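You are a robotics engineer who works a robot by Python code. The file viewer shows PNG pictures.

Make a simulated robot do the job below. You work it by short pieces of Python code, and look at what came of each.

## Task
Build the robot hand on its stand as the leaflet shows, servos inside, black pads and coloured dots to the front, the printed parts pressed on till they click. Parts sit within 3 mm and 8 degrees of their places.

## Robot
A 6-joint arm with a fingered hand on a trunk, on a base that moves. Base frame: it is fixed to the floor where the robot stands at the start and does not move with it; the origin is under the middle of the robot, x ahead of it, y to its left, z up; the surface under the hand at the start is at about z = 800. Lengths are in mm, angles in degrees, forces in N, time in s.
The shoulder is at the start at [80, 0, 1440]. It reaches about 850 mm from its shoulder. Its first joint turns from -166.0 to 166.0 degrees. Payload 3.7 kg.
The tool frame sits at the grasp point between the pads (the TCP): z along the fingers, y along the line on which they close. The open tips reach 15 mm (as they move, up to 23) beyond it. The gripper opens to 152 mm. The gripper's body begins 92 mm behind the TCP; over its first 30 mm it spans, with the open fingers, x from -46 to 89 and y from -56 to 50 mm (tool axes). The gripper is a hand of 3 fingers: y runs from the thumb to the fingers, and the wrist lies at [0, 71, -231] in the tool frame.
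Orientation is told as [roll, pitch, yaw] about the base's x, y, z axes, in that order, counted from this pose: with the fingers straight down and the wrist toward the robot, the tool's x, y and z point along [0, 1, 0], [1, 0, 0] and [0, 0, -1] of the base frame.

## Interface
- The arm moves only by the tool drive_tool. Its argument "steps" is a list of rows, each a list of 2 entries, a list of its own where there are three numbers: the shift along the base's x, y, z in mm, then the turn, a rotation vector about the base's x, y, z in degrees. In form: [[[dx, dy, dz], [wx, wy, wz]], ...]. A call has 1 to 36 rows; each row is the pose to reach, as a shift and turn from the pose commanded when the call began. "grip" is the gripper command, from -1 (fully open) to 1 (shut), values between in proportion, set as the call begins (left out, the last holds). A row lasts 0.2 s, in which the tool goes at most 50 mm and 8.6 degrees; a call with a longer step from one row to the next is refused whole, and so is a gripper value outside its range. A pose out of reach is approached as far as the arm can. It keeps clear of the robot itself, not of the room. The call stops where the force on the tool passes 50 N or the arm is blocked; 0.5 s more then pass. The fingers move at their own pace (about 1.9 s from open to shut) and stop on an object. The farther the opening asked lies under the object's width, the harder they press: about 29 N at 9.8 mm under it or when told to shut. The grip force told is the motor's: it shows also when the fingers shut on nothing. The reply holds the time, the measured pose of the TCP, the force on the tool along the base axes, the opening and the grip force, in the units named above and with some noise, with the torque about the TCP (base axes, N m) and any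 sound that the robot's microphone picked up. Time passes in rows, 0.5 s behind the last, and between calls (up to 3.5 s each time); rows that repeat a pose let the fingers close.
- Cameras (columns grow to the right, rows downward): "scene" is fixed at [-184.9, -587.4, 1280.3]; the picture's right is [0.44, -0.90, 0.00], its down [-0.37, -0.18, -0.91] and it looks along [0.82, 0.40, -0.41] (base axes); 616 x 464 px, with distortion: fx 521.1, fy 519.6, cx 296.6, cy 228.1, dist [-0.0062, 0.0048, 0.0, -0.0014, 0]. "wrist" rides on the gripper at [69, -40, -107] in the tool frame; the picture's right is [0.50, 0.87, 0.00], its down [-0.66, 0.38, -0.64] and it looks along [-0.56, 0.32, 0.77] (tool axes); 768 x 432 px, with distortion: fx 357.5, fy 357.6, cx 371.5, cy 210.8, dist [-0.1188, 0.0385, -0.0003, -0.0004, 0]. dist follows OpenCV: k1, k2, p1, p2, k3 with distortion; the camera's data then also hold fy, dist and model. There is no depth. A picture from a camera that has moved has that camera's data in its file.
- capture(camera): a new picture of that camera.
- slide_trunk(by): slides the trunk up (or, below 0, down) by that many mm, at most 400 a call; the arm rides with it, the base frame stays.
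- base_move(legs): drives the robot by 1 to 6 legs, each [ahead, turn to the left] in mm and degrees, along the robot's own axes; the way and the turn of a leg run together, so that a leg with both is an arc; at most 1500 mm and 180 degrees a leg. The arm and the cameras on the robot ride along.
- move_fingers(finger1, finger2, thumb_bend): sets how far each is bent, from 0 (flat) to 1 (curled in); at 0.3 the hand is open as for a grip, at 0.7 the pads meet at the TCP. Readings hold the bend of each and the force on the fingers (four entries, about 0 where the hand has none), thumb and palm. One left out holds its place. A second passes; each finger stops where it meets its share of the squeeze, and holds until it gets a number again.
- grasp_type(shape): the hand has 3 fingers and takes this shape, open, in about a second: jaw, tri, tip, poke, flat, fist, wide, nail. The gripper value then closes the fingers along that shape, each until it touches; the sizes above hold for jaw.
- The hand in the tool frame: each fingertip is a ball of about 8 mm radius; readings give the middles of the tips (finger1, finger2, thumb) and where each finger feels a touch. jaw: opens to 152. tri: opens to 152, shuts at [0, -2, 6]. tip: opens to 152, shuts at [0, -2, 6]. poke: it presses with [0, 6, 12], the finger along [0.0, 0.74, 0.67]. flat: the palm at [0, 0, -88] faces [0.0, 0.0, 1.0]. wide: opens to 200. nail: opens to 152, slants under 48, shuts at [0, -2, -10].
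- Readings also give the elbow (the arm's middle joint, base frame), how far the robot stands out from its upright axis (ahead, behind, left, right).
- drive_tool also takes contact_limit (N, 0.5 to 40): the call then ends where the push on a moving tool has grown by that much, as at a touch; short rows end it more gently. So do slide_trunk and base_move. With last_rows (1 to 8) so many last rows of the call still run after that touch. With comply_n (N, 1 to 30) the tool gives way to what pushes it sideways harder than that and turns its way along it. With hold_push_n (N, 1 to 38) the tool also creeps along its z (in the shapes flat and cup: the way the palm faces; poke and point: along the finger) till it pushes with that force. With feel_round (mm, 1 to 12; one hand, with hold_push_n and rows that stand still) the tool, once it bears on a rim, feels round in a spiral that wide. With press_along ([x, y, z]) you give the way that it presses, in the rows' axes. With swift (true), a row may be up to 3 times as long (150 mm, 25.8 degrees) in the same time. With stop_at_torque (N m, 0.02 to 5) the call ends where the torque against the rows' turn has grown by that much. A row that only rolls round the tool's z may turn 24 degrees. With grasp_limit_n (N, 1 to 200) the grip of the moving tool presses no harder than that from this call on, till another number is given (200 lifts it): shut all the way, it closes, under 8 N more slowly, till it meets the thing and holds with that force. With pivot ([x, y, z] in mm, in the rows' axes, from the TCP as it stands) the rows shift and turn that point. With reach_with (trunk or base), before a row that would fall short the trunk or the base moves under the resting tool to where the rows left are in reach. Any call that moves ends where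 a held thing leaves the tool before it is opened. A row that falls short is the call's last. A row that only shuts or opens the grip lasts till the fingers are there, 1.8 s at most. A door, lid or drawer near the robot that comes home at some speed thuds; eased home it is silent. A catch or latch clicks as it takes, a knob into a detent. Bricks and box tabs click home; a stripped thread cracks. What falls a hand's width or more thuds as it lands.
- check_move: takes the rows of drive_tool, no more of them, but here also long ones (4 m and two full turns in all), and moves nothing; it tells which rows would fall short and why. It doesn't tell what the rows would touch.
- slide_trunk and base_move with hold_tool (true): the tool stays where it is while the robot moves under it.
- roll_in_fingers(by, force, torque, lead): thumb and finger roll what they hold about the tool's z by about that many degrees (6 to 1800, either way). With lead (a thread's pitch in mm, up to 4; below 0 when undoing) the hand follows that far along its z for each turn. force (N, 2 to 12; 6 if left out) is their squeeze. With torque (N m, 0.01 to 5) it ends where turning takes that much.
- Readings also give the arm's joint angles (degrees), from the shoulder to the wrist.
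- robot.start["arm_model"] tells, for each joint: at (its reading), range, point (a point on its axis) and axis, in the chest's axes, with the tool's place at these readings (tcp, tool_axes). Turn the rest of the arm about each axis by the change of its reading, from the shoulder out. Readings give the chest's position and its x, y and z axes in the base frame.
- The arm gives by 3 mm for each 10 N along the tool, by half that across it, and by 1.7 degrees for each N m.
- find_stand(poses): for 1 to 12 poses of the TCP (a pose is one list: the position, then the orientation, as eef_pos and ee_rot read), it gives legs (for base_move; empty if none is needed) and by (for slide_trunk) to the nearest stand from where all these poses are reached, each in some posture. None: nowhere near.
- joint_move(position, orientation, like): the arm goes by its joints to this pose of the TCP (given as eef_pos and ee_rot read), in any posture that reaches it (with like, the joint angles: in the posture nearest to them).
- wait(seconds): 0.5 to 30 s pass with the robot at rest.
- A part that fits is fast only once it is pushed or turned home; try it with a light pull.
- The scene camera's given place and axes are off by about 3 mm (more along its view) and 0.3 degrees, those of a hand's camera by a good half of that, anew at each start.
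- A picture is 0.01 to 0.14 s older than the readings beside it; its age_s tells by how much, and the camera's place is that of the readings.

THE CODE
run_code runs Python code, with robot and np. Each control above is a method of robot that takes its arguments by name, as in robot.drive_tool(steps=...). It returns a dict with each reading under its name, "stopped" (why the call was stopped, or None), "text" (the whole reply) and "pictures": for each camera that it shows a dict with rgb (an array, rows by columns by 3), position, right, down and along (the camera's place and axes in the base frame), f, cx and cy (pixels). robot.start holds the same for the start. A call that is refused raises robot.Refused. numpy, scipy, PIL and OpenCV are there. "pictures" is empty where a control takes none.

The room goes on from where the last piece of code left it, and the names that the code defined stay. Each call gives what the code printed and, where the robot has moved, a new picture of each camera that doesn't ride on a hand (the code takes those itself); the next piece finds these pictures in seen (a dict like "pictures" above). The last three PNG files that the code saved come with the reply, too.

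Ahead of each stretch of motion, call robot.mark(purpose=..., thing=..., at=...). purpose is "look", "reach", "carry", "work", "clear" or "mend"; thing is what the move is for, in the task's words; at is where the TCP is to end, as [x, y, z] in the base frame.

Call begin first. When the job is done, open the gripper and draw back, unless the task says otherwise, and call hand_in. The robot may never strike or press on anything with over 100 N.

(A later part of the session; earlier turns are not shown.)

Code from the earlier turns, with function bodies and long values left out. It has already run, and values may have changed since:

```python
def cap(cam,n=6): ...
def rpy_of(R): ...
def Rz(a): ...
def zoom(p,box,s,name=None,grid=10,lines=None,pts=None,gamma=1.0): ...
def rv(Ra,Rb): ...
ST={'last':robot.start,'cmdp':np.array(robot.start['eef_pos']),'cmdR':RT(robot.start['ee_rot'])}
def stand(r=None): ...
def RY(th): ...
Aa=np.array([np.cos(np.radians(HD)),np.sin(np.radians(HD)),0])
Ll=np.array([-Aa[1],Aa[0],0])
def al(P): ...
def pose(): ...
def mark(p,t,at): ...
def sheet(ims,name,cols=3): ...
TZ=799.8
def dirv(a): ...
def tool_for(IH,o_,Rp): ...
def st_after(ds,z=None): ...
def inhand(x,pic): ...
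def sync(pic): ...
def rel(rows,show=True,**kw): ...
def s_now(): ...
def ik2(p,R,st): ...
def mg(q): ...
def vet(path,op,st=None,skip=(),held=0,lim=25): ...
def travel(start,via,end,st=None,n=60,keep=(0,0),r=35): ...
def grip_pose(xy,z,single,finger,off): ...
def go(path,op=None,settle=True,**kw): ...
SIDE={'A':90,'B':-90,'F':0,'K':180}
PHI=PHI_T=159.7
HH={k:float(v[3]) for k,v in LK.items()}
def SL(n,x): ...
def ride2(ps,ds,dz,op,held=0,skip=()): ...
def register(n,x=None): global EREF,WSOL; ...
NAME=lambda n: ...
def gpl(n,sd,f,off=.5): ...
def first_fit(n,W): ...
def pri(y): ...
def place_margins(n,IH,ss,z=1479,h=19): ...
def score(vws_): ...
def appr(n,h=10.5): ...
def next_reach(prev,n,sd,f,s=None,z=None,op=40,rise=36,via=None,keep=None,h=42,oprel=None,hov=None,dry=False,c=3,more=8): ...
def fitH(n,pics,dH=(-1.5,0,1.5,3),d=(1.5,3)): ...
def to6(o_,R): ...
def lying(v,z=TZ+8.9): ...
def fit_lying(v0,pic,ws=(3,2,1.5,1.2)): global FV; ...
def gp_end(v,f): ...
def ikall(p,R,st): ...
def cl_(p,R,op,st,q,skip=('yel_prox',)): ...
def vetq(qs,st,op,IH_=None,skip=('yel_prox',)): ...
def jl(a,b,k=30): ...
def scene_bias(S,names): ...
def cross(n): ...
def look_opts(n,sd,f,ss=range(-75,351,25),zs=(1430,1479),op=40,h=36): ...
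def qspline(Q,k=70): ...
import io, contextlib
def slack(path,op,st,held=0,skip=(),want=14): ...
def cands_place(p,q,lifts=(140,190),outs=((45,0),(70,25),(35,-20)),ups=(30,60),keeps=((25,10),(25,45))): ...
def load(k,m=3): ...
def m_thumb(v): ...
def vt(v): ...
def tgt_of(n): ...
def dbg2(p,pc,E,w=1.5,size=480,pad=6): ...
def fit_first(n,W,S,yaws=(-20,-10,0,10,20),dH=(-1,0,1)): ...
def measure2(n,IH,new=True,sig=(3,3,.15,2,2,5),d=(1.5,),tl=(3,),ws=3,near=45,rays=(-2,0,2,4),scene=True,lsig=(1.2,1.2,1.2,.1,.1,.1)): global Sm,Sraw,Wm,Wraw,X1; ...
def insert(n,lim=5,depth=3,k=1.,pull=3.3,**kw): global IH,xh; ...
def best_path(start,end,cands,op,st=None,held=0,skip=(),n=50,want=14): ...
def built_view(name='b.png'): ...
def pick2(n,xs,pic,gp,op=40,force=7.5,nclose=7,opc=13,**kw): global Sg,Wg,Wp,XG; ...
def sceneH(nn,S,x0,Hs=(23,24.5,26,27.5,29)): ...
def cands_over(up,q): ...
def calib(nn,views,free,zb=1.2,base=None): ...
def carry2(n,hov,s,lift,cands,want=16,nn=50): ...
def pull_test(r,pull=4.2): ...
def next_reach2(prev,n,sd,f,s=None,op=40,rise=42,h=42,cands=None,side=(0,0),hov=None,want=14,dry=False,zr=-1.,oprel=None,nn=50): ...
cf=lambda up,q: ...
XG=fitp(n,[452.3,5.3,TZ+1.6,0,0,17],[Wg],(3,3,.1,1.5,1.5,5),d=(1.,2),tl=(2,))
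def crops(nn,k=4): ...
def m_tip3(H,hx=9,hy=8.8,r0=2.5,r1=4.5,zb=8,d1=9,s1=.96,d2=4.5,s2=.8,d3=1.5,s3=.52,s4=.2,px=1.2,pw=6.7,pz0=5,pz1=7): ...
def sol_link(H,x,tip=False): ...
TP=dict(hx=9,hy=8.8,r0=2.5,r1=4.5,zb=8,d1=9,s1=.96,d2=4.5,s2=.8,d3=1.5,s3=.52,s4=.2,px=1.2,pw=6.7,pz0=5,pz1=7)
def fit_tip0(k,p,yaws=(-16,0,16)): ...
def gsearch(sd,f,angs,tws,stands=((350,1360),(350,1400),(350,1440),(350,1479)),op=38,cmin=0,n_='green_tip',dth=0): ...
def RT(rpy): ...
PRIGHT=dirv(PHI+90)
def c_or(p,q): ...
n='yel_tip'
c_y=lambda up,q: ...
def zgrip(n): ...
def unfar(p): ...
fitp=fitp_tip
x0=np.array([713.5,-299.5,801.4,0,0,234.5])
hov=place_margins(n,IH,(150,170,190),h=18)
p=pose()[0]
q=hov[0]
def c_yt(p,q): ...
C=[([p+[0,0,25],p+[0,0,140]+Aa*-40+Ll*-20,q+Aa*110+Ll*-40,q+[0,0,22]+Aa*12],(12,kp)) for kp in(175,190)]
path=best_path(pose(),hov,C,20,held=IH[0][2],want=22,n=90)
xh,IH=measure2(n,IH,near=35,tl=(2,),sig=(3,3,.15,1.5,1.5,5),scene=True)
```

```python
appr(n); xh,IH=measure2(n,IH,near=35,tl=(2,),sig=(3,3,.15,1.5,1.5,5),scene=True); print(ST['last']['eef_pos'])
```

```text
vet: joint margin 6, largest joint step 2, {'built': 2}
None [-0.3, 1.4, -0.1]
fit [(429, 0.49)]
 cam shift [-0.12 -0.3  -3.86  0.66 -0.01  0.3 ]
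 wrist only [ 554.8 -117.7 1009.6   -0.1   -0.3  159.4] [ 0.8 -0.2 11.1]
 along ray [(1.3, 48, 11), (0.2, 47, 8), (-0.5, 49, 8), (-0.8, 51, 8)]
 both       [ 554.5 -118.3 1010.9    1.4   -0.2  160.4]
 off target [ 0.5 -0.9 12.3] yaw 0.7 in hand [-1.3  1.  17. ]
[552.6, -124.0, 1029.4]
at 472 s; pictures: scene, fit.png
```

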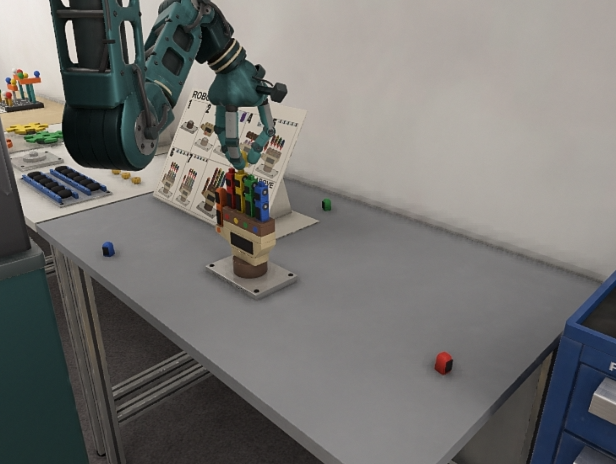

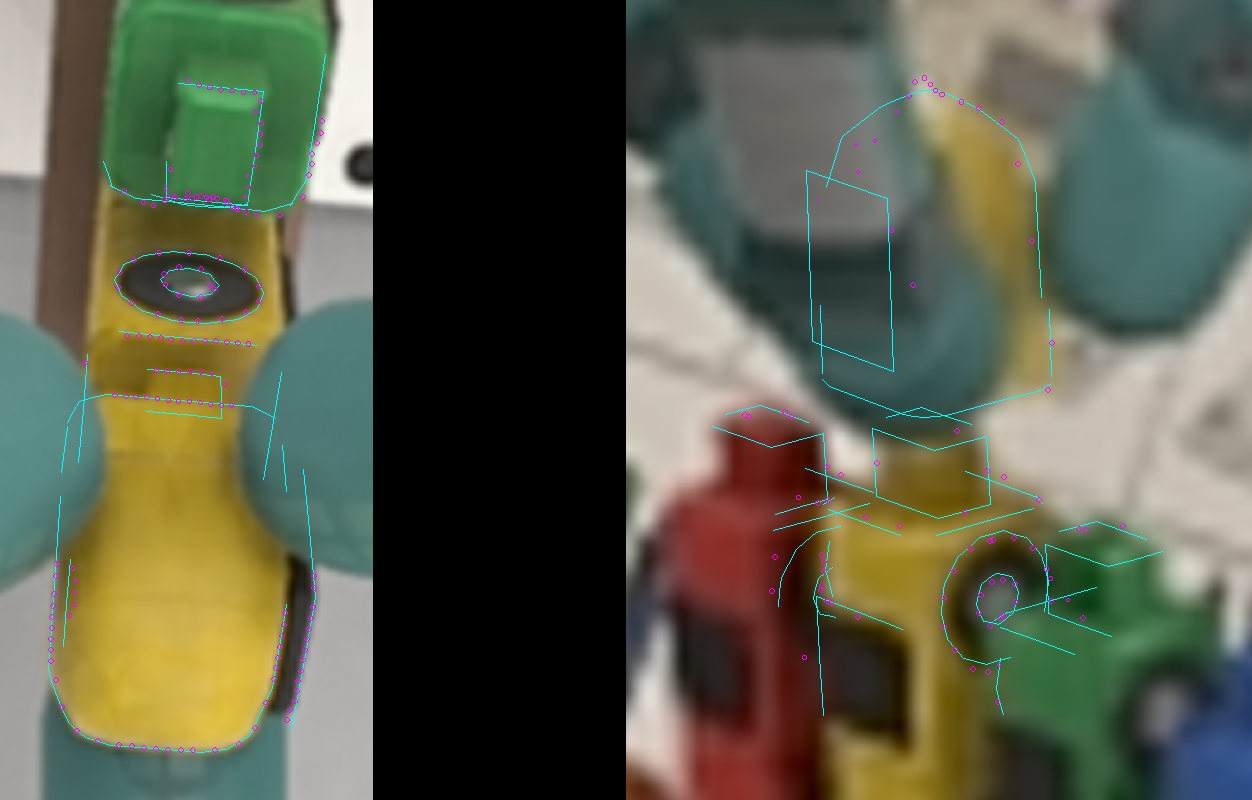

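```python
xh=(xh+X1)/2; print(xh[:3]-tgt_of(n))
ok=insert(n,lim=6,k=.9,near=35,pull=4.8); print(ok)
```

```text
[ 0.7 -0.6 11.7]
t 474.8 pos [551.4, -121.3, 1022.3] rot [-0.9, 0.9, 135.0] F [0.0, 0.5, 1.3] T [0.0, -0.01, 0.01] w 19.6 gf 7.9 ff [5.4, 7.5, 0.1, 0.0, 3.7, 0.1] stop stopped in row 9: the force on the tool changed by as much as was asked; the commanded pose now lies on the row's line, as far along as the tool got
   >> ['touch: [[8.1, 8.7, 4.5], [-9.7, 7.0, 5.1], [-0.3, -7.6, 5.3]]', "joints allow a turn about the tool's z of: [30.0, -30.0]", "stopped in row 9: the force on the tool changed by as much as was asked; the commanded pose now lies on the row's line, as far along as the tool got"]
below rim by -4.6
fit [(426, 0.56)]
 cam shift [ 0.59 -0.09 -2.81  0.81  0.06  0.38]
 wrist only [ 553.3 -117.9 1004.     1.2   -0.1  159.5] [-0.7 -0.5  5.4]
 along ray [(0.6, 50, 11), (0.4, 48, 11), (0.3, 48, 11), (-1.5, 51, 5)]
 both       [ 553.  -118.1 1004.5    2.1    0.5  160.5]
 off target [-1.  -0.7  6. ] yaw 0.8 in hand [-1.1  1.5 16.5]
False
at 475 s; pictures: scene, fit.png
```

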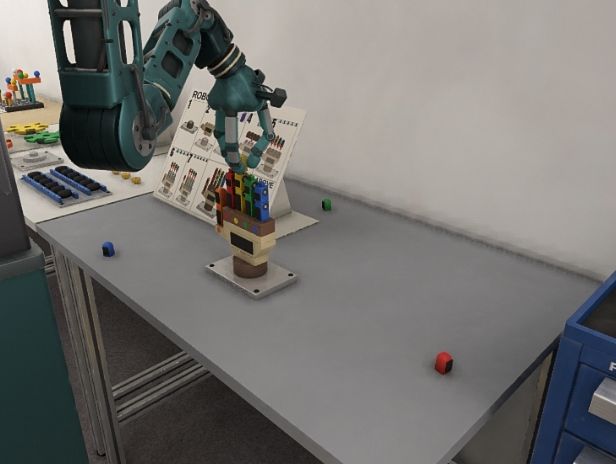

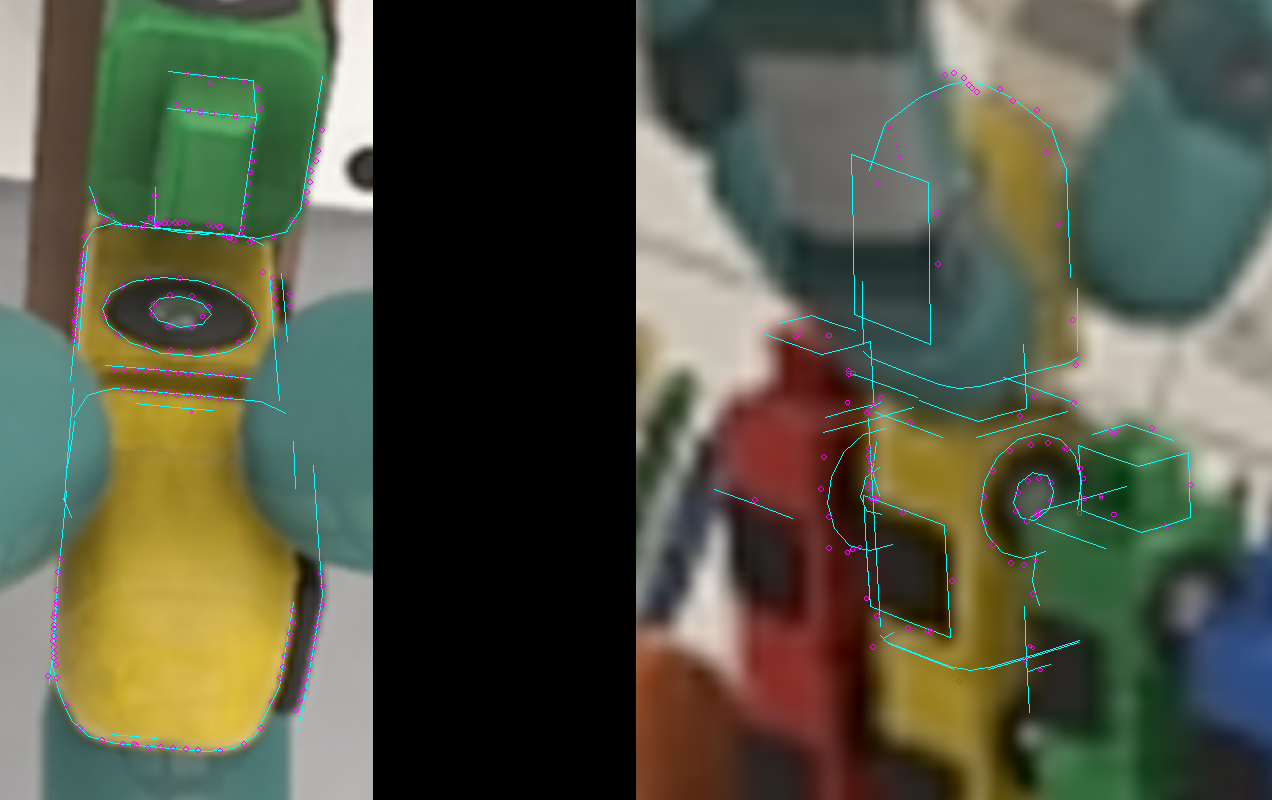

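```python
def press_on(n,d_,depth,lim=10,g=None):
    global xh,IH
    z0=ST['last']['eef_pos'][2]; kw={'grasp_limit_n':g} if g else {}
    r=rel([[*d_,.3]]+[[*d_,-z] for z in np.arange(1.4,depth+.7,1.4)],contact_limit=lim,**kw); print('went down',z0-r['eef_pos'][2]); good=False
    if 'snap' in r['text']: good=pull_test(r,4.8)
    xh,IH=measure2(n,IH,sig=(3,3,.7,1.5,1.5,5),near=35,tl=(2,)); return good
mark('work',NAME(n),pose()[0]+[.8,.5,-5.5])
print(press_on(n,np.array([.8,.45]),8.4,lim=9.5,g=9))
```

```text
t 476.7 pos [553.6, -122.7, 1019.4] rot [-0.8, 0.8, 134.9] F [-2.9, 0.7, -0.2] T [0.01, 0.02, 0.02] w 18.1 gf 9.3 ff [7.0, 8.4, 0.0, 0.0, 3.9, 0.1] stop stopped in row 7: the force on the tool changed by as much as was asked; the commanded pose now lies on the row's line, as far along as the tool got
   >> ['touch: [[8.1, 8.0, 5.8], [-10.3, 6.7, 5.3], [0.1, -8.3, 4.9]]', "joints allow a turn about the tool's z of: [30.0, -30.0]", "stopped in row 7: the force on the tool changed by as much as was asked; the commanded pose now lies on the row's line, as far along as the tool got"]
went down 2.8999999999999773
fit [(408, 0.47)]
 cam shift [ 0.62 -0.41 -2.34  0.66 -0.01  0.55]
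 wrist only [ 553.7 -117.9 1001.7    2.1    1.3  158.9] [-0.3 -0.4  3.1]
 along ray [(2.1, 42, 14), (-0.3, 50, 10), (-1.3, 47, 9), (-1.3, 48, 9)]
 both       [ 553.1 -118.8 1003.8    5.1    1.8  160.1]
 off target [-0.9 -1.3  5.2] yaw 0.4 in hand [-0.1  1.6 15. ]
False
at 477 s; pictures: scene, fit.png
```

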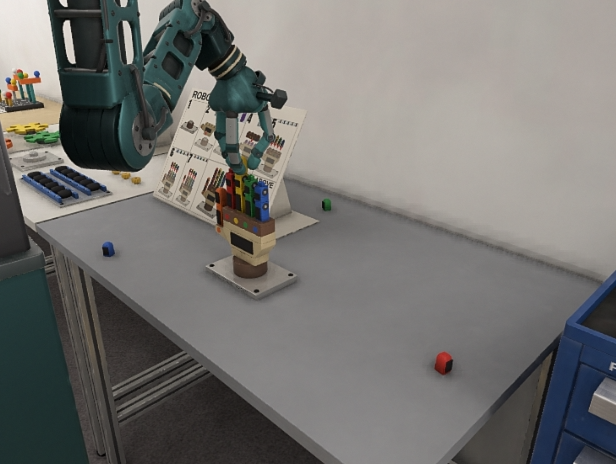

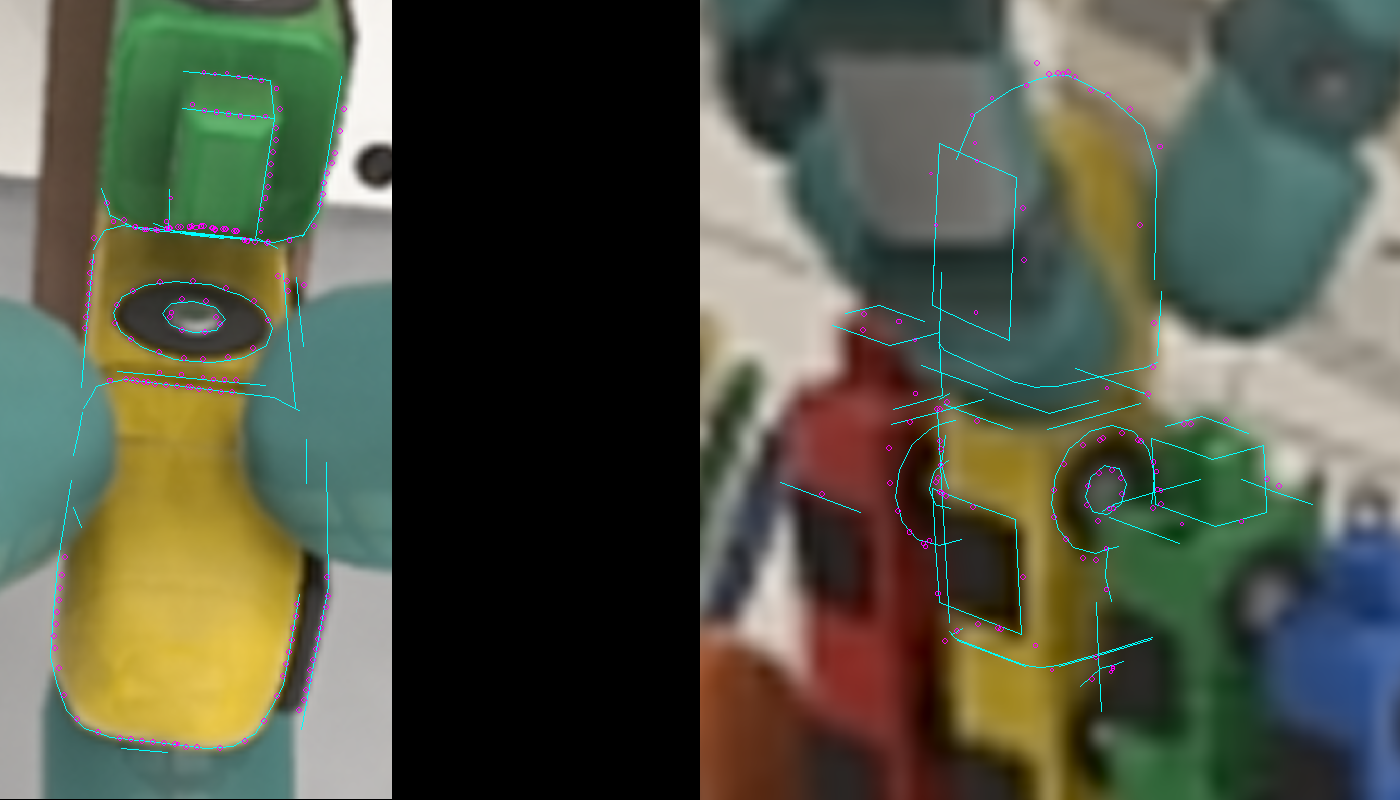

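```python
print(press_on(n,np.array([-1.,.3]),7,lim=13))
```

```text
t 478.4 pos [553.3, -123.4, 1015.2] rot [-1.3, 1.2, 134.9] F [-0.8, 0.8, 9.8] T [0.0, 0.04, -0.02] w 19.4 gf 9.1 ff [8.3, 9.7, 0.0, 0.1, 5.5, 0.0] stop None
   >> ['touch: [[7.3, 7.5, 5.8], [-10.2, 6.7, 4.9], [-0.6, -7.9, 6.9]]', "joints allow a turn about the tool's z of: [30.0, -30.0]", 'heard: snap']
went down 4.199999999999932
t 480.3 pos [552.7, -121.7, 1016.9] rot [-0.9, 1.0, 135.0] F [0.0, 0.7, -4.4] T [-0.04, -0.03, 0.01] w 17.7 gf 9.0 ff [6.6, 8.5, 0.0, 0.0, 3.8, 0.0] stop None
   >> ['mean force: [0.3, 0.29, -3.42]', 'touch: [[7.5, 8.2, 5.9], [-10.3, 7.4, 4.5], [0.0, -7.9, 5.5]]', "joints allow a turn about the tool's z of: [30.0, -30.0]"]
pull force -3.42 rose 1.7
fit [(400, 0.46)]
 cam shift [ 0.64 -0.48 -2.87  0.55  0.16  0.49]
 wrist only [ 552.8 -117.6  999.9    4.3    2.1  159.4] [-1.2 -0.1  1.3]
 along ray [(1.6, 38, 6), (-1.0, 44, 9), (-1.4, 43, 8), (-1.4, 43, 8)]
 both       [ 553.  -117.1  998.9    2.9    2.1  159.4]
 off target [-1.   0.3  0.3] yaw -0.3 in hand [-1.3  2.4 17.8]
True
at 480 s; pictures: scene, fit.png
```

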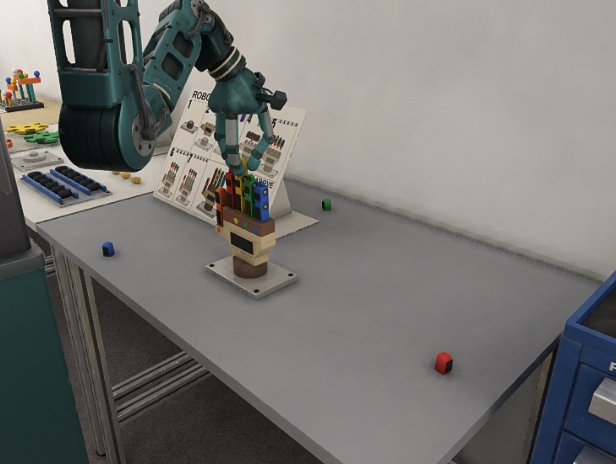

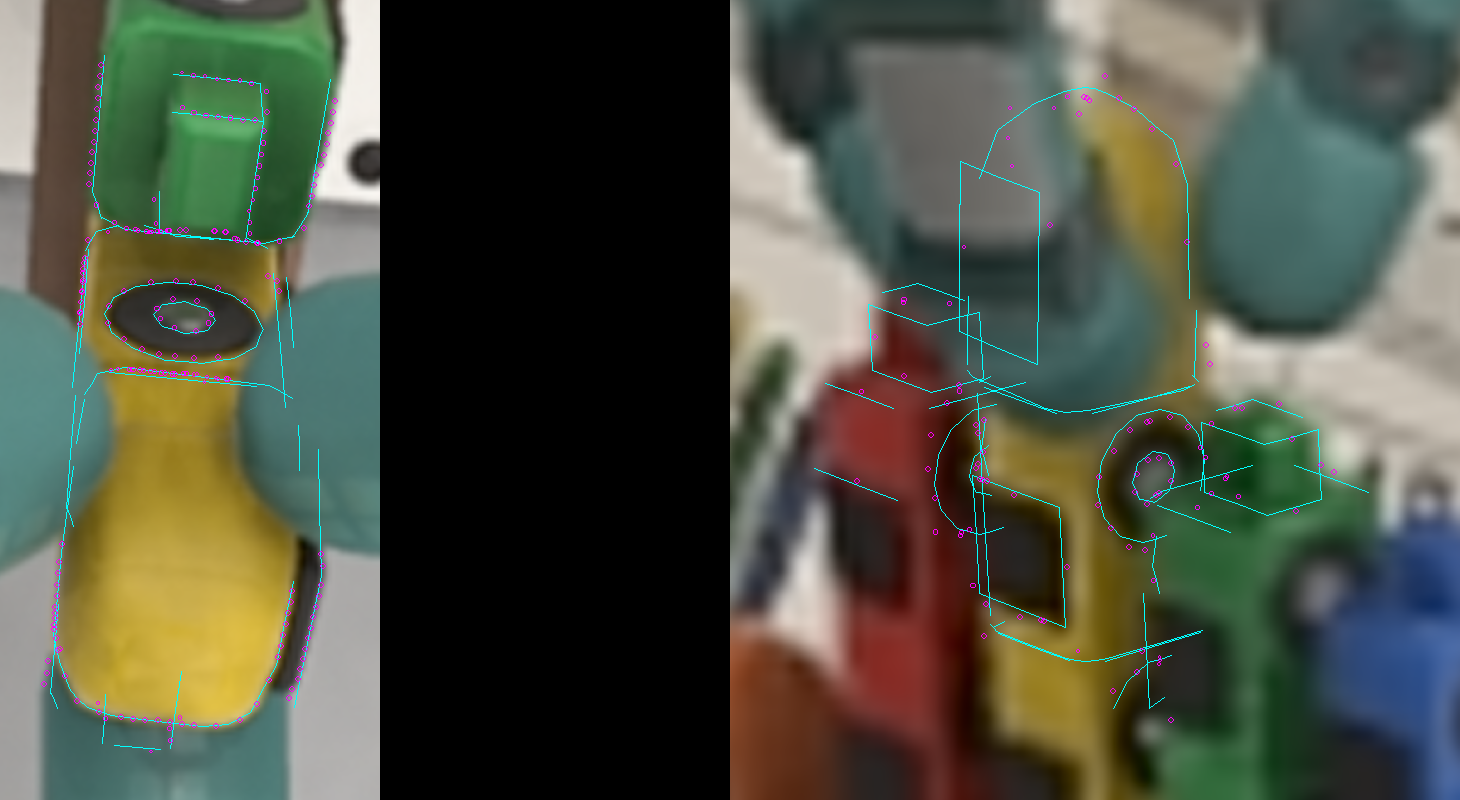

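```python
register('yel_tip'); n='red_tip'
look_opts(n,'B','t',ss=range(250,311,10),zs=(1460,1479))
def c_r(up,q): return [([up+[0,0,m]+Aa*a+Ll*l,q+[0,0,max(22,b*(up[2]-q[2]))]+(up-q)*[c,c,0]+Aa*a2],(k0,0)) for m in(4,) for a,l in((30,-50),(55,-45),(10,-70)) for b,c,a2 in((.5,.3,0),(.4,.2,40),(.7,.3,30)) for k0 in(0,50,100)]
next_reach2('yel_tip',n,'B','t',s=280,op=39,rise=38,h=40,want=18,cands=c_r,dry=True)
```

```text
red_tip B t -211 70
            250     260     270     280     290     300     310   
1460 pick    4/79c   4/79c   3/79c   3/79c   3/79c   3/79c   3/79c
1460 place   1       1       0        .       .       .       .   
1479 pick     .      3/79c   8/79c   8/79c   7/79c   7/79c   7/79c
1479 place   2       1        .       .       .       .       .   
best (np.float64(5.7), 11, 11, ('built', 3, 15), 21) [array([ 539., -189., 1059.]), array([ 411., -370.,  957.])] (0, 0) ok: 27 of 27
vet: joint margin 6, largest joint step 11, {'built': 13}
ride {'red_tip': 19}
at 480 s; pictures: none, as the robot has not moved
```

```python
W=next_reach2('yel_tip',n,'B','t',s=278,op=39,rise=38,h=40,want=18,cands=c_r,zr=-.3)
S=cap('scene',12)
xs=fit_first(n,W,S,yaws=(-12,0,12),dH=(0,1,2)); print(xs,HH[n])
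```

```text
best (np.float64(6.5), 10, 10, ('built', 3, 15), 21) [array([ 539., -189., 1059.]), array([ 430., -419.,  937.])] (0, 0) ok: 27 of 27
vet: joint margin 7, largest joint step 10, {'built': 13}
ride {'red_tip': 19}
t 483.1 pos [553.4, -122.4, 1057.2] rot [-1.0, 1.0, 135.0] F [0.5, -0.2, 0.8] T [-0.01, 0.02, 0.0] w 40.2 gf 0.0 ff [0.0, 0.0, 0.1, 0.0, 0.0, 0.1] stop None
   >> ["joints allow a turn about the tool's z of: [20.0, -30.0]"]
t 488.2 pos [352.1, -477.6, 858.8] rot [0.0, 0.0, -30.7] F [0.5, -0.4, 0.4] T [-0.03, 0.01, 0.01] w 40.6 gf 0.1 ff [0.0, 0.0, 0.0, 0.0, 0.1, 0.0] stop None
   >> ["joints allow a turn about the tool's z of: [220.0, -120.0]"]
t 490.0 pos [432.8, -511.9, 858.9] rot [-0.1, 0.0, -30.6] F [0.0, -0.2, 0.1] T [0.02, -0.01, 0.02] w 40.6 gf 0.0 ff [0.1, 0.1, 0.0, 0.1, 0.0, 0.1] stop None
stand [ 301.6 -121.6  -23.6 1478.8] [301.3, -118.8, -23.7] [407.0, 268.0, 304.0, 374.0]
[([-120.0, -126.0], [37.0, 23.0]), ([-120.0, -125.0], [37.0, 23.0]), ([-118.0, -125.0], [28.0, 22.0])]
[(27, [37.0, 22.0]), (28, [39.0, 28.0]), (29, [49.0, 29.0])]
fit [(68, 0.29), (35, 0.2)]
H 29.2 [[ 430.9 -511.1 -120.8]
 [ 430.1 -512.3 -123.4]]
[ 430.9 -511.1  799.8    0.     0.  -120.8] 29.210225194456132
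at 490 s; pictures: scene, a.png
```

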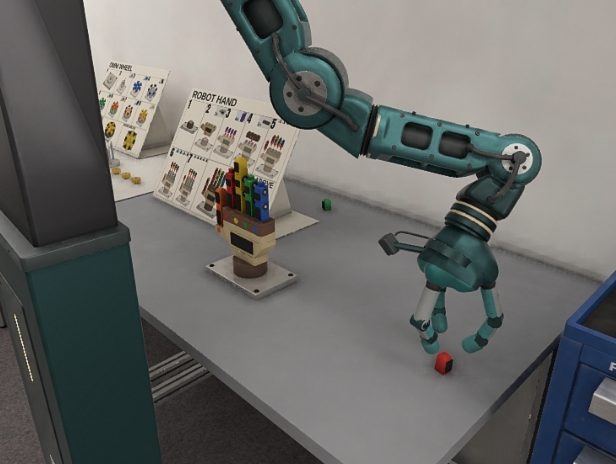

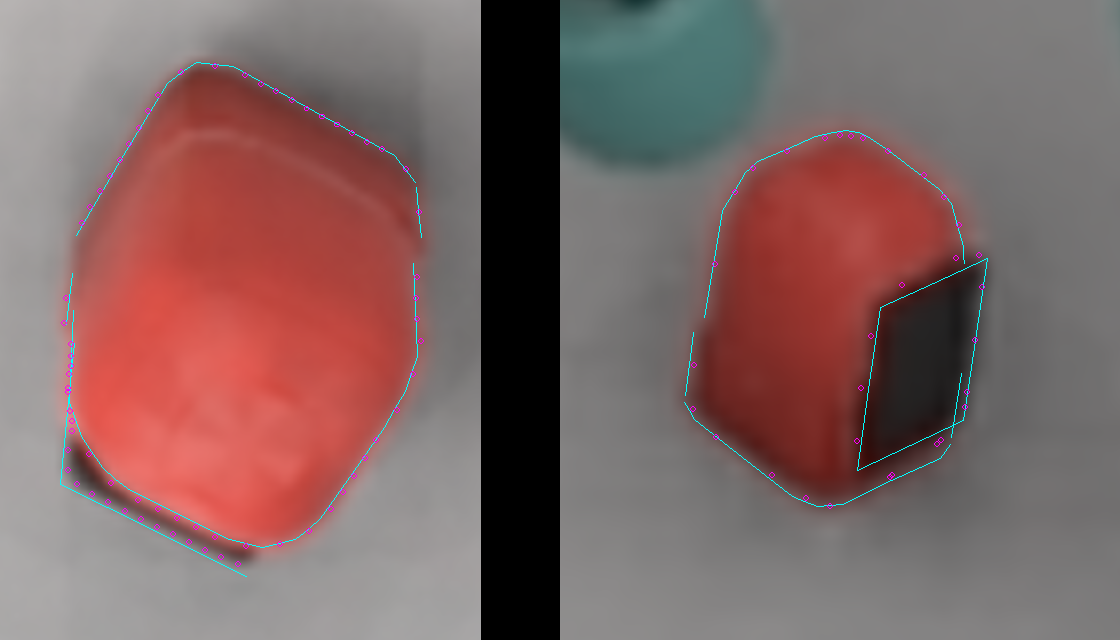

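```python
HH[n]=29.0
xs=fitp(n,xs,[W],(4,4,.1,.05,.05,6),d=(1,2))
def zgrip(n): return {'or_tip':21}.get(n,20) if 'tip' in n else HH[n]-(7.5 if 'prox' in n else 5)
def gpt(n,sd,f,off,dth): return lambda x: grip_pose(x[:2],x[2]+zgrip(n),x[5]+SIDE[sd]+dth,f,off)
IH=pick2(n,xs,W,gpt(n,'B','t',1.8,-6),op=39,force=9)
def refit_held(n,x0=None):
    global xh,IH
    x0=np.r_[XG[:2],TZ+1.4,0,0,XG[5]] if x0 is None else x0
    xh=fitp(n,x0,[Wg],(4,4,.1,1.5,1.5,8),d=(1.5,),tl=(2,)); IH=inhand(xh,Wg); print('held',IH[0],'hand at seat',rpy_of(tool_for(IH,tgt_of(n),Rz(PHI))[1])); a=dbg2(*FV[0],size=600,pad=20)
    s_=fitp(n,np.r_[xh[:2]-[1.5,0],TZ,xh[3:]],[Sg],(4,4,.3,3,3,5),d=(1.5,),tl=(3,)); sheet([a,dbg2(*FV[0],size=600,pad=8)],'a.png')
refit_held(n)
```

```text
scores [49, 49, 49, 49, 49, 49] [ 430.9 -511.1  799.8    0.     0.  -120.5]
vet: joint margin 8, largest joint step 4, {'table': 5}
 scores [51, 51, 51, 38, 30, 25] [ 433.  -512.9  799.8    0.     0.  -121.2]
shift [ -0.4  -0.  -15.7]
t 494.0 pos [432.1, -513.7, 819.8] rot [-0.2, -0.1, -37.5] F [-0.5, 0.5, 0.6] T [0.0, -0.02, 0.01] w 21.5 gf 9.5 ff [6.3, 5.4, 0.1, 0.0, 5.7, 0.0] stop None
   >> ['mean force: [-0.09, -0.17, -0.08]', 'touch: [[10.6, 4.2, 4.8], [-6.9, 6.4, 5.6], [2.7, -11.0, 5.2]]', "joints allow a turn about the tool's z of: [20.0, -130.0]"]
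[[15.0, 8.5, 4.9], [-13.1, 7.6, 5.0], [0.1, -17.2, 4.4]] [0.66, 0.67, 0.64]
 scores [30, 29, 23, 17, 16, 16] [ 431.5 -510.3  799.8   -5.1    2.5 -113.5]
held [ 1.6 -1.7 20.1]
 scores [35, 34, 34, 34, 34, 34] [ 431.7 -509.2  801.2   -1.2    0.1 -113.7]
held [ 2.5 -2.2 18.7] hand at seat [   0.9    0.6 -124. ]
 scores [18, 18, 18, 18, 18, 18] [ 431.  -509.8  799.8   -1.1    0.3 -114.6]
at 494 s; pictures: scene, pick.png, a.png
```

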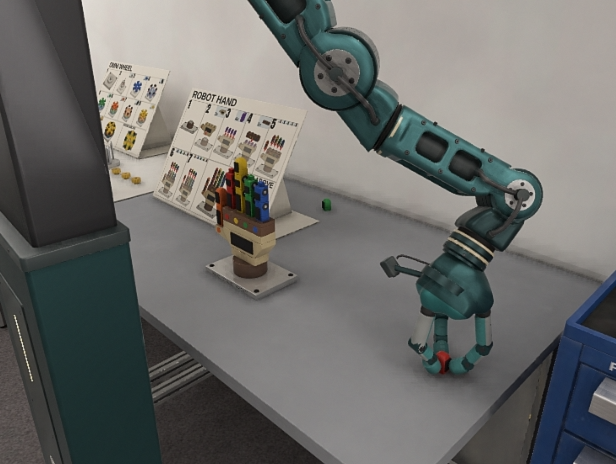

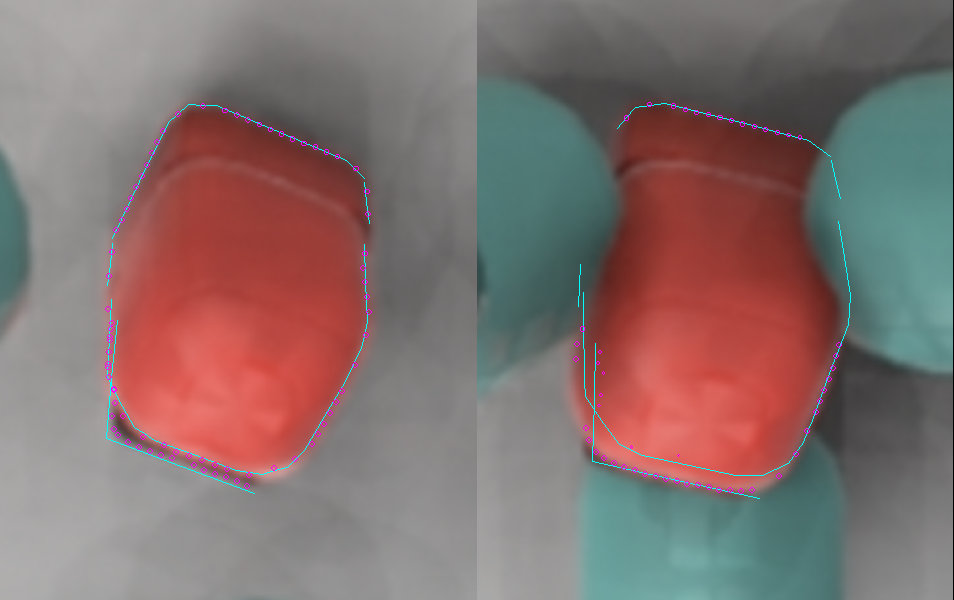

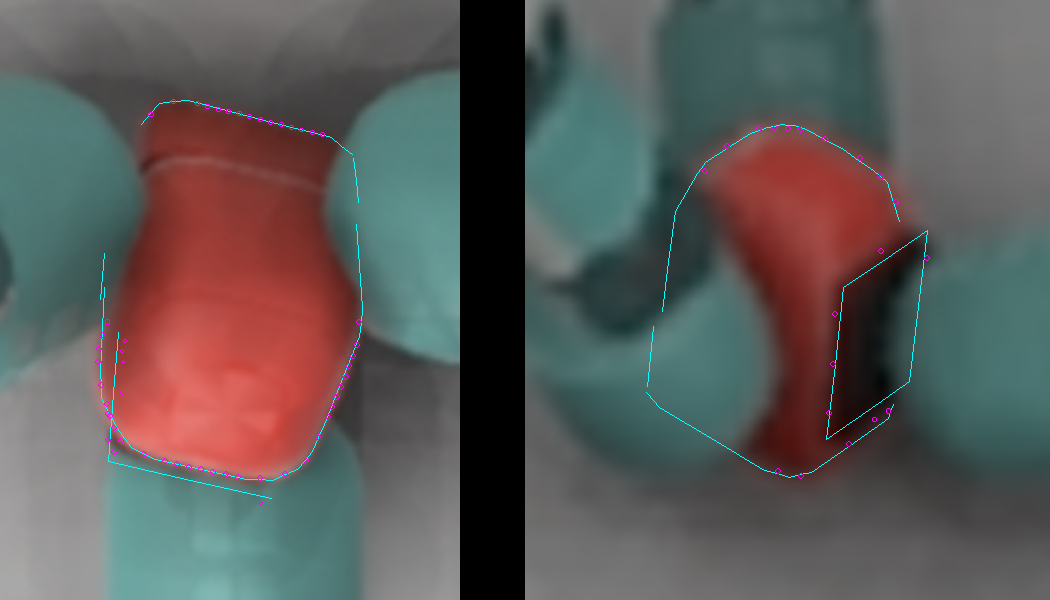

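```python
sync(Wg); xq=xh.copy(); g=grip_pose(xq[:2],pose()[0][2],xq[5]-90-1.5,'t',2.0); print(g[0]-pose()[0],rpy_of(g[1]),mg(ik2(*g,stand())))
d=g[0]-pose()[0]; w=rv(pose()[1],g[1]); print(d,w)
mark('mend',NAME(n),g[0])
r=rel([[0,0,0],[0,0,0],[*(d*.5),*(w*.5)],[*d,*w],[*d,*w]],op=33)
Wq=cap('wrist',3); xq=fitp(n,xq,[Wq],(4,4,.1,.05,.05,8),d=(1.5,)); Iq=inhand(xq,Wq); print(Iq[0],rpy_of(tool_for(Iq,tgt_of(n),Rz(PHI))[1])); dbg2(*FV[0],size=600,pad=20).save('a.png')
```

```text
[1.5 2.5 0. ] [  0.    0.  -25.2] 18.892095864666146
[1.5 2.5 0. ] [ 0.1 -0.1 12.2]
t 496.2 pos [433.5, -511.3, 819.3] rot [0.3, 0.2, -25.1] F [-0.3, 0.7, 0.7] T [0.01, -0.01, 0.01] w 32.6 gf 0.1 ff [0.1, 0.0, 0.1, 0.1, 0.0, 0.1] stop None
   >> ["joints allow a turn about the tool's z of: [30.0, -120.0]"]
 scores [46, 46, 46, 32, 30] [ 431.6 -510.9  801.2   -1.2    0.1 -113.4]
[ 0.1 -2.9 19.4] [   1.3    0.5 -111.9]
at 496 s; pictures: scene, a.png
```

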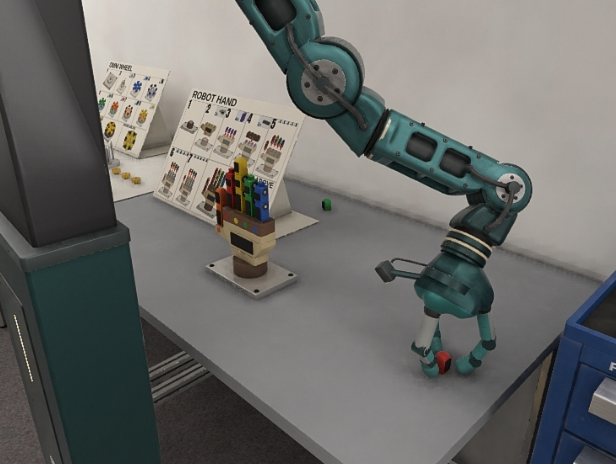

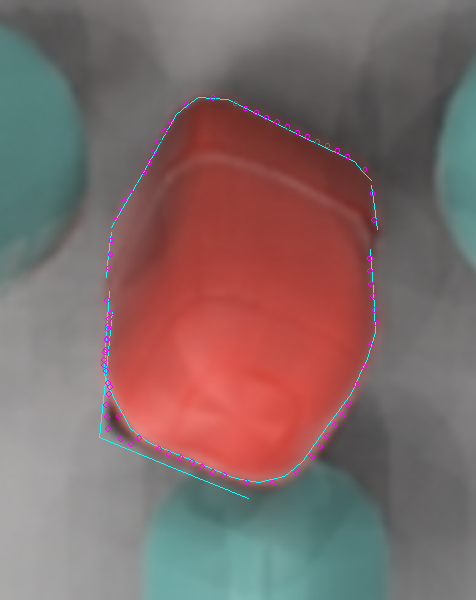

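```python
r=rel([[0,0,0]]*6,op=13,grasp_limit_n=7.5); print(r['fingertips'])
Wg=cap('wrist',3); Sg=cap('scene',8); refit_held(n,np.r_[xq[:3],0,0,xq[5]])
```

```text
t 498.2 pos [433.6, -511.2, 819.5] rot [0.2, 0.2, -25.2] F [-0.7, 0.2, -0.2] T [0.01, -0.03, 0.02] w 19.6 gf 5.1 ff [3.9, 4.2, 0.0, 0.0, 3.7, 0.1] stop None
   >> ['mean force: [-0.03, -0.12, 0.16]', 'touch: [[8.6, 6.0, 6.0], [-9.5, 6.5, 5.3], [-0.2, -10.3, 4.9]]', "joints allow a turn about the tool's z of: [30.0, -120.0]"]
[[15.3, 9.3, 4.9], [-14.4, 8.9, 6.0], [-0.9, -16.8, 4.8]]
 scores [40, 17, 17, 16, 16, 16] [ 433.8 -510.9  801.2    2.6    1.1 -114.8]
held [ 1.  -1.  19.7] hand at seat [  -1.8   -2.  -110.6]
 scores [13, 11, 11, 10, 10, 10] [ 433.4 -508.8  799.8    2.4    1.4 -118.6]
at 498 s; pictures: scene, a.png
```

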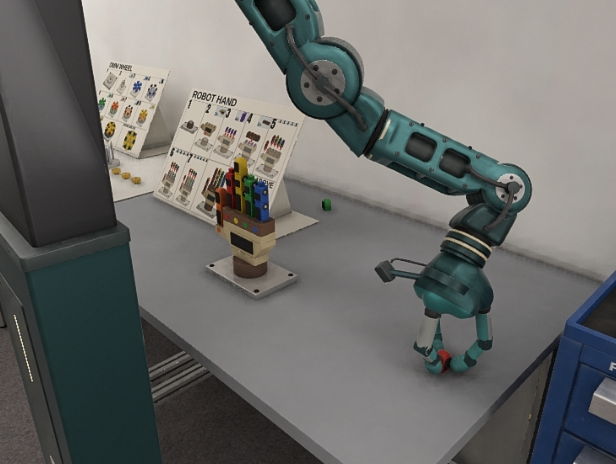

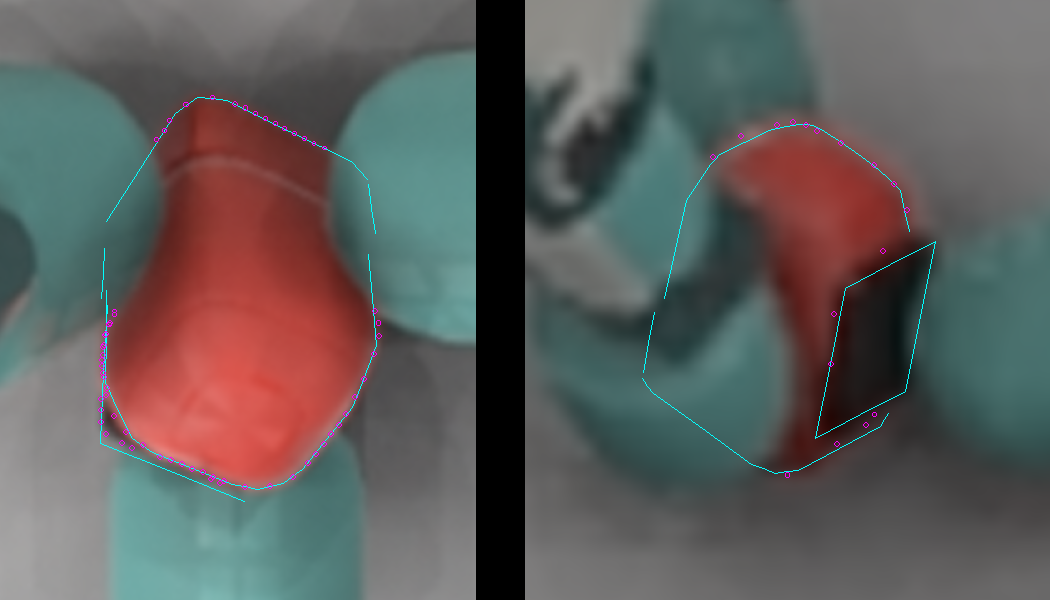

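```python
y=calib(n,[(Wp,np.array([433,-512.9,799.8,0,0,-121.2])),(Wq,np.r_[xq[:3],0,0,xq[5]])],['s2','s3','px','pz1'],base=TP,zb=1.4)
H_=y[4]; HH[n]=float(H_); refit_held(n,np.r_[xh[:3],0,0,xh[5]])
hov=place_margins(n,IH,(-50,-25,0,25,50),h=18)
```

```text
fit [(80, 0.23), (89, 0.23)]
{'s2': np.float64(0.86), 's3': np.float64(0.48), 'px': np.float64(1.42), 'pz1': np.float64(8.3), 'H': np.float64(28.48)} [[ 433.1 -512.1 -120.3]
 [ 431.6 -510.8 -113.8]]
 scores [35, 35, 35, 35, 35, 35] [ 433.8 -510.7  801.2    4.7    1.1 -115.2]
held [ 1.1 -1.  19.7] hand at seat [  -3.6   -2.9 -110.2]
 scores [13, 13, 13, 13, 13, 12] [ 434.  -508.2  799.8    3.6    1.8 -117.3]
now s 277 [ 563.4  -92.2 1030.5] [  -3.6   -2.9 -110.2]
-50 [17, 13, 10] [ -8.3  37.3  63.4  37.7 -98.3 102.8]
-25 [14, 10, 7] [  -8.7   32.2   72.8   38.1 -101.5  105.8]
0 [11, 8, 4] [  -9.2   27.7   80.8   38.6 -103.9  108.4]
25 [9, 6, 2] [  -9.8   23.4   88.1   39.  -105.9  110.7]
50 [8, 4, 1] [ -10.4   19.4   94.6   39.4 -107.5  112.8]
at 498 s; pictures: a.png
```

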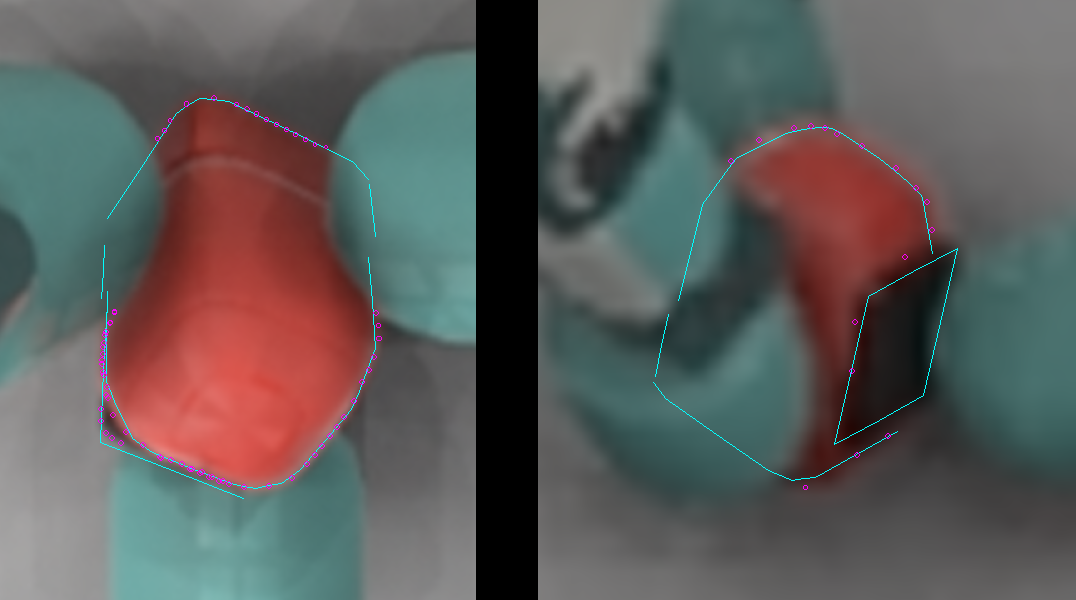

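```python
for H_ in(29,29.5,30):
    HH[n]=H_; a=fitp(n,np.r_[xq[:3],0,0,xq[5]],[Wq],(4,4,.1,4,4,8),d=(1.,),verbose=False); s1=score(FV); b=fitp(n,np.r_[xh[:3],0,0,xh[5]],[Wg],(4,4,.1,4,4,8),d=(1.,),verbose=False); print(H_,a,s1,b,score(FV))
sheet([zoom(Wq,(320,120,430,250),6,None,grid=0,gamma=.8),zoom(Wg,(320,120,430,250),6,None,grid=0,gamma=.8)],'b.png',2)
```

```text
29 [ 431.5 -510.7  801.2    0.5    0.7 -113.5] [57.9] [ 433.7 -510.8  801.2    2.9    1.2 -114.9] [42.8]
29.5 [ 431.5 -510.8  801.2   -1.     0.7 -113.3] [56.4] [ 433.7 -511.   801.2    1.1    1.  -114.8] [41.8]
30 [ 431.5 -510.9  801.2   -2.4    0.6 -113.1] [54.1] [ 433.7 -511.1  801.2   -0.4    0.8 -114.5] [41.8]
at 498 s; pictures: b.png
```

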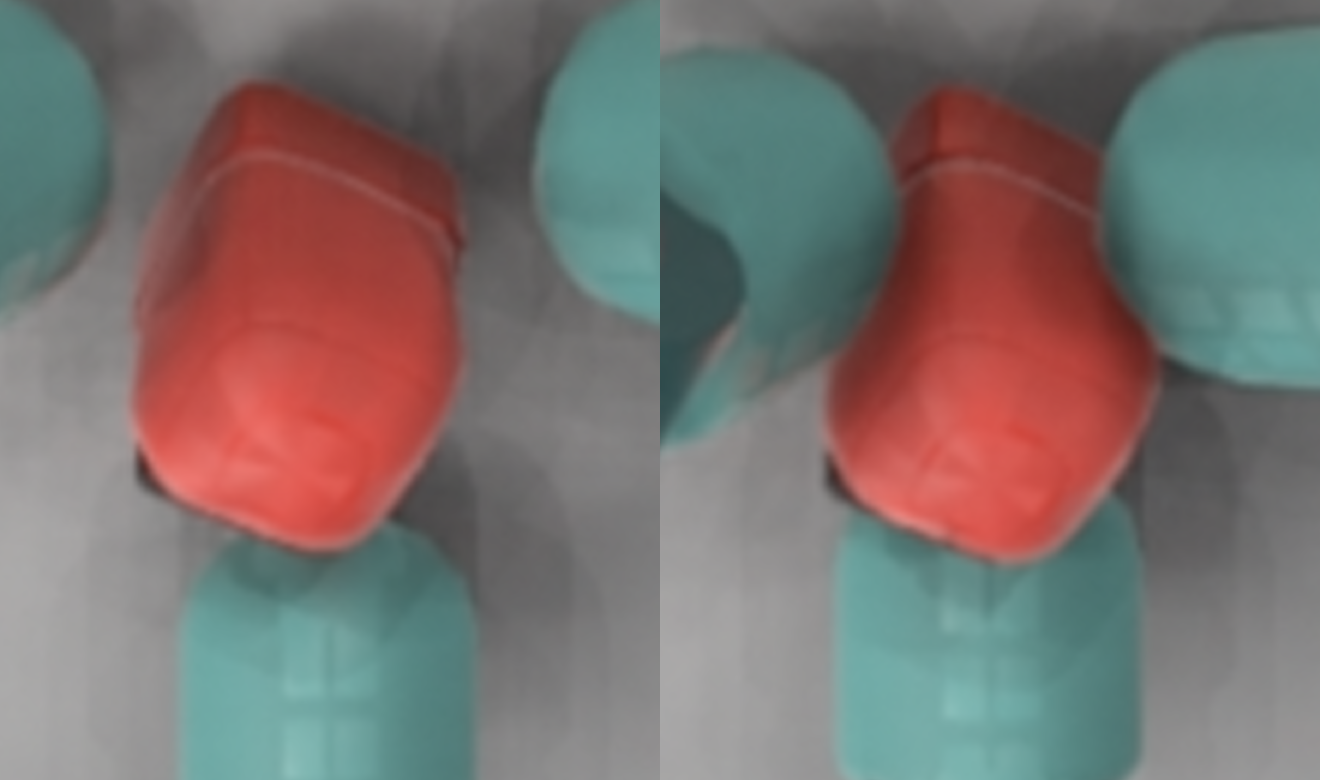

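```python
HH[n]=29.5; refit_held(n,np.r_[xh[:3],0,0,xh[5]]); IH0=IH
hov=tool_for(IH,tgt_of(n)+[0,0,18]-PRIGHT*5,Rz(PHI)); print(al(hov[0][None]),al(pose()[0][None]))
sF=-30; ds=sF-s_now(); st2=st_after(ds); p,R=pose(); q=hov[0]
for th1,(a1,l1,z1) in ((155,(710,-220,880)),(100,(740,-190,900)),(70,(760,-170,920))):
    try:
        P1=p+Aa*(a1-al(p[None])[0,0])+Ll*(l1-al(p[None])[0,1]); P1[2]=z1; e1=(P1,RY(th1)); print('---',th1,mg(ik2(*e1,stand())))
        pa=best_path((p,R),e1,[([p+[0,0,40]],(15,0))],20,held=IH[0][2],want=18); print(ride2(e1,ds,0,20,held=IH[0][2]))
        P2=P1+dirv(stand()[2])*ds
        C=[([P2*.5+q*.5+Aa*a+[0,0,z],q+Aa*a2+Ll*l2+[0,0,z2],q+[0,0,22]+Ll*4+Aa*a2*.15],(0,kp)) for a,z in((-20,40),(0,70)) for a2,l2,z2 in((-70,-15,25),(-60,5,20),(-30,-20,42)) for kp in(40,120)]
        pb=best_path((P2,e1[1]),hov,C,20,st=st2,held=IH[0][2],want=18)
    except AssertionError: pass
```

```text
scores [41, 41, 41, 41, 41, 41] [ 433.8 -511.   801.2    0.9    0.8 -114.8]
held [ 0.9 -0.9 19.7] hand at seat [  -0.4   -1.  -110.6]
 scores [11, 11, 11, 11, 11, 11] [ 433.  -508.9  799.8    1.2    1.  -117.6]
[[ 560.9  106.6 1030.4]] [[ 580.  -336.1  819.5]]
--- 155 -2.9389162375175175
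best (np.float64(-2.9), 15, 2, ('table', 0, 14), 5) [array([ 434., -511.,  860.])] (15, 0) ok: 0 of 1
--- 100 -5.325123960347085
best (np.float64(-6.3), 16, 5, ('table', 0, 15), 8) [array([ 434., -511.,  860.])] (15, 0) ok: 0 of 1
--- 70 2.9359513670736845
best (np.float64(2.1), 17, 5, ('table', 0, 16), 14) [array([ 434., -511.,  860.])] (15, 0) ok: 1 of 1
ride {}
98.34949027787968
best (np.float64(2.2), 6, 5, ('built', 36, 24), 8) [array([ 452., -183., 1015.]), array([ 529.,  -97., 1072.]), array([ 561.,  -82., 1052.])] (0, 40) ok: 12 of 12
at 498 s; pictures: a.png
```

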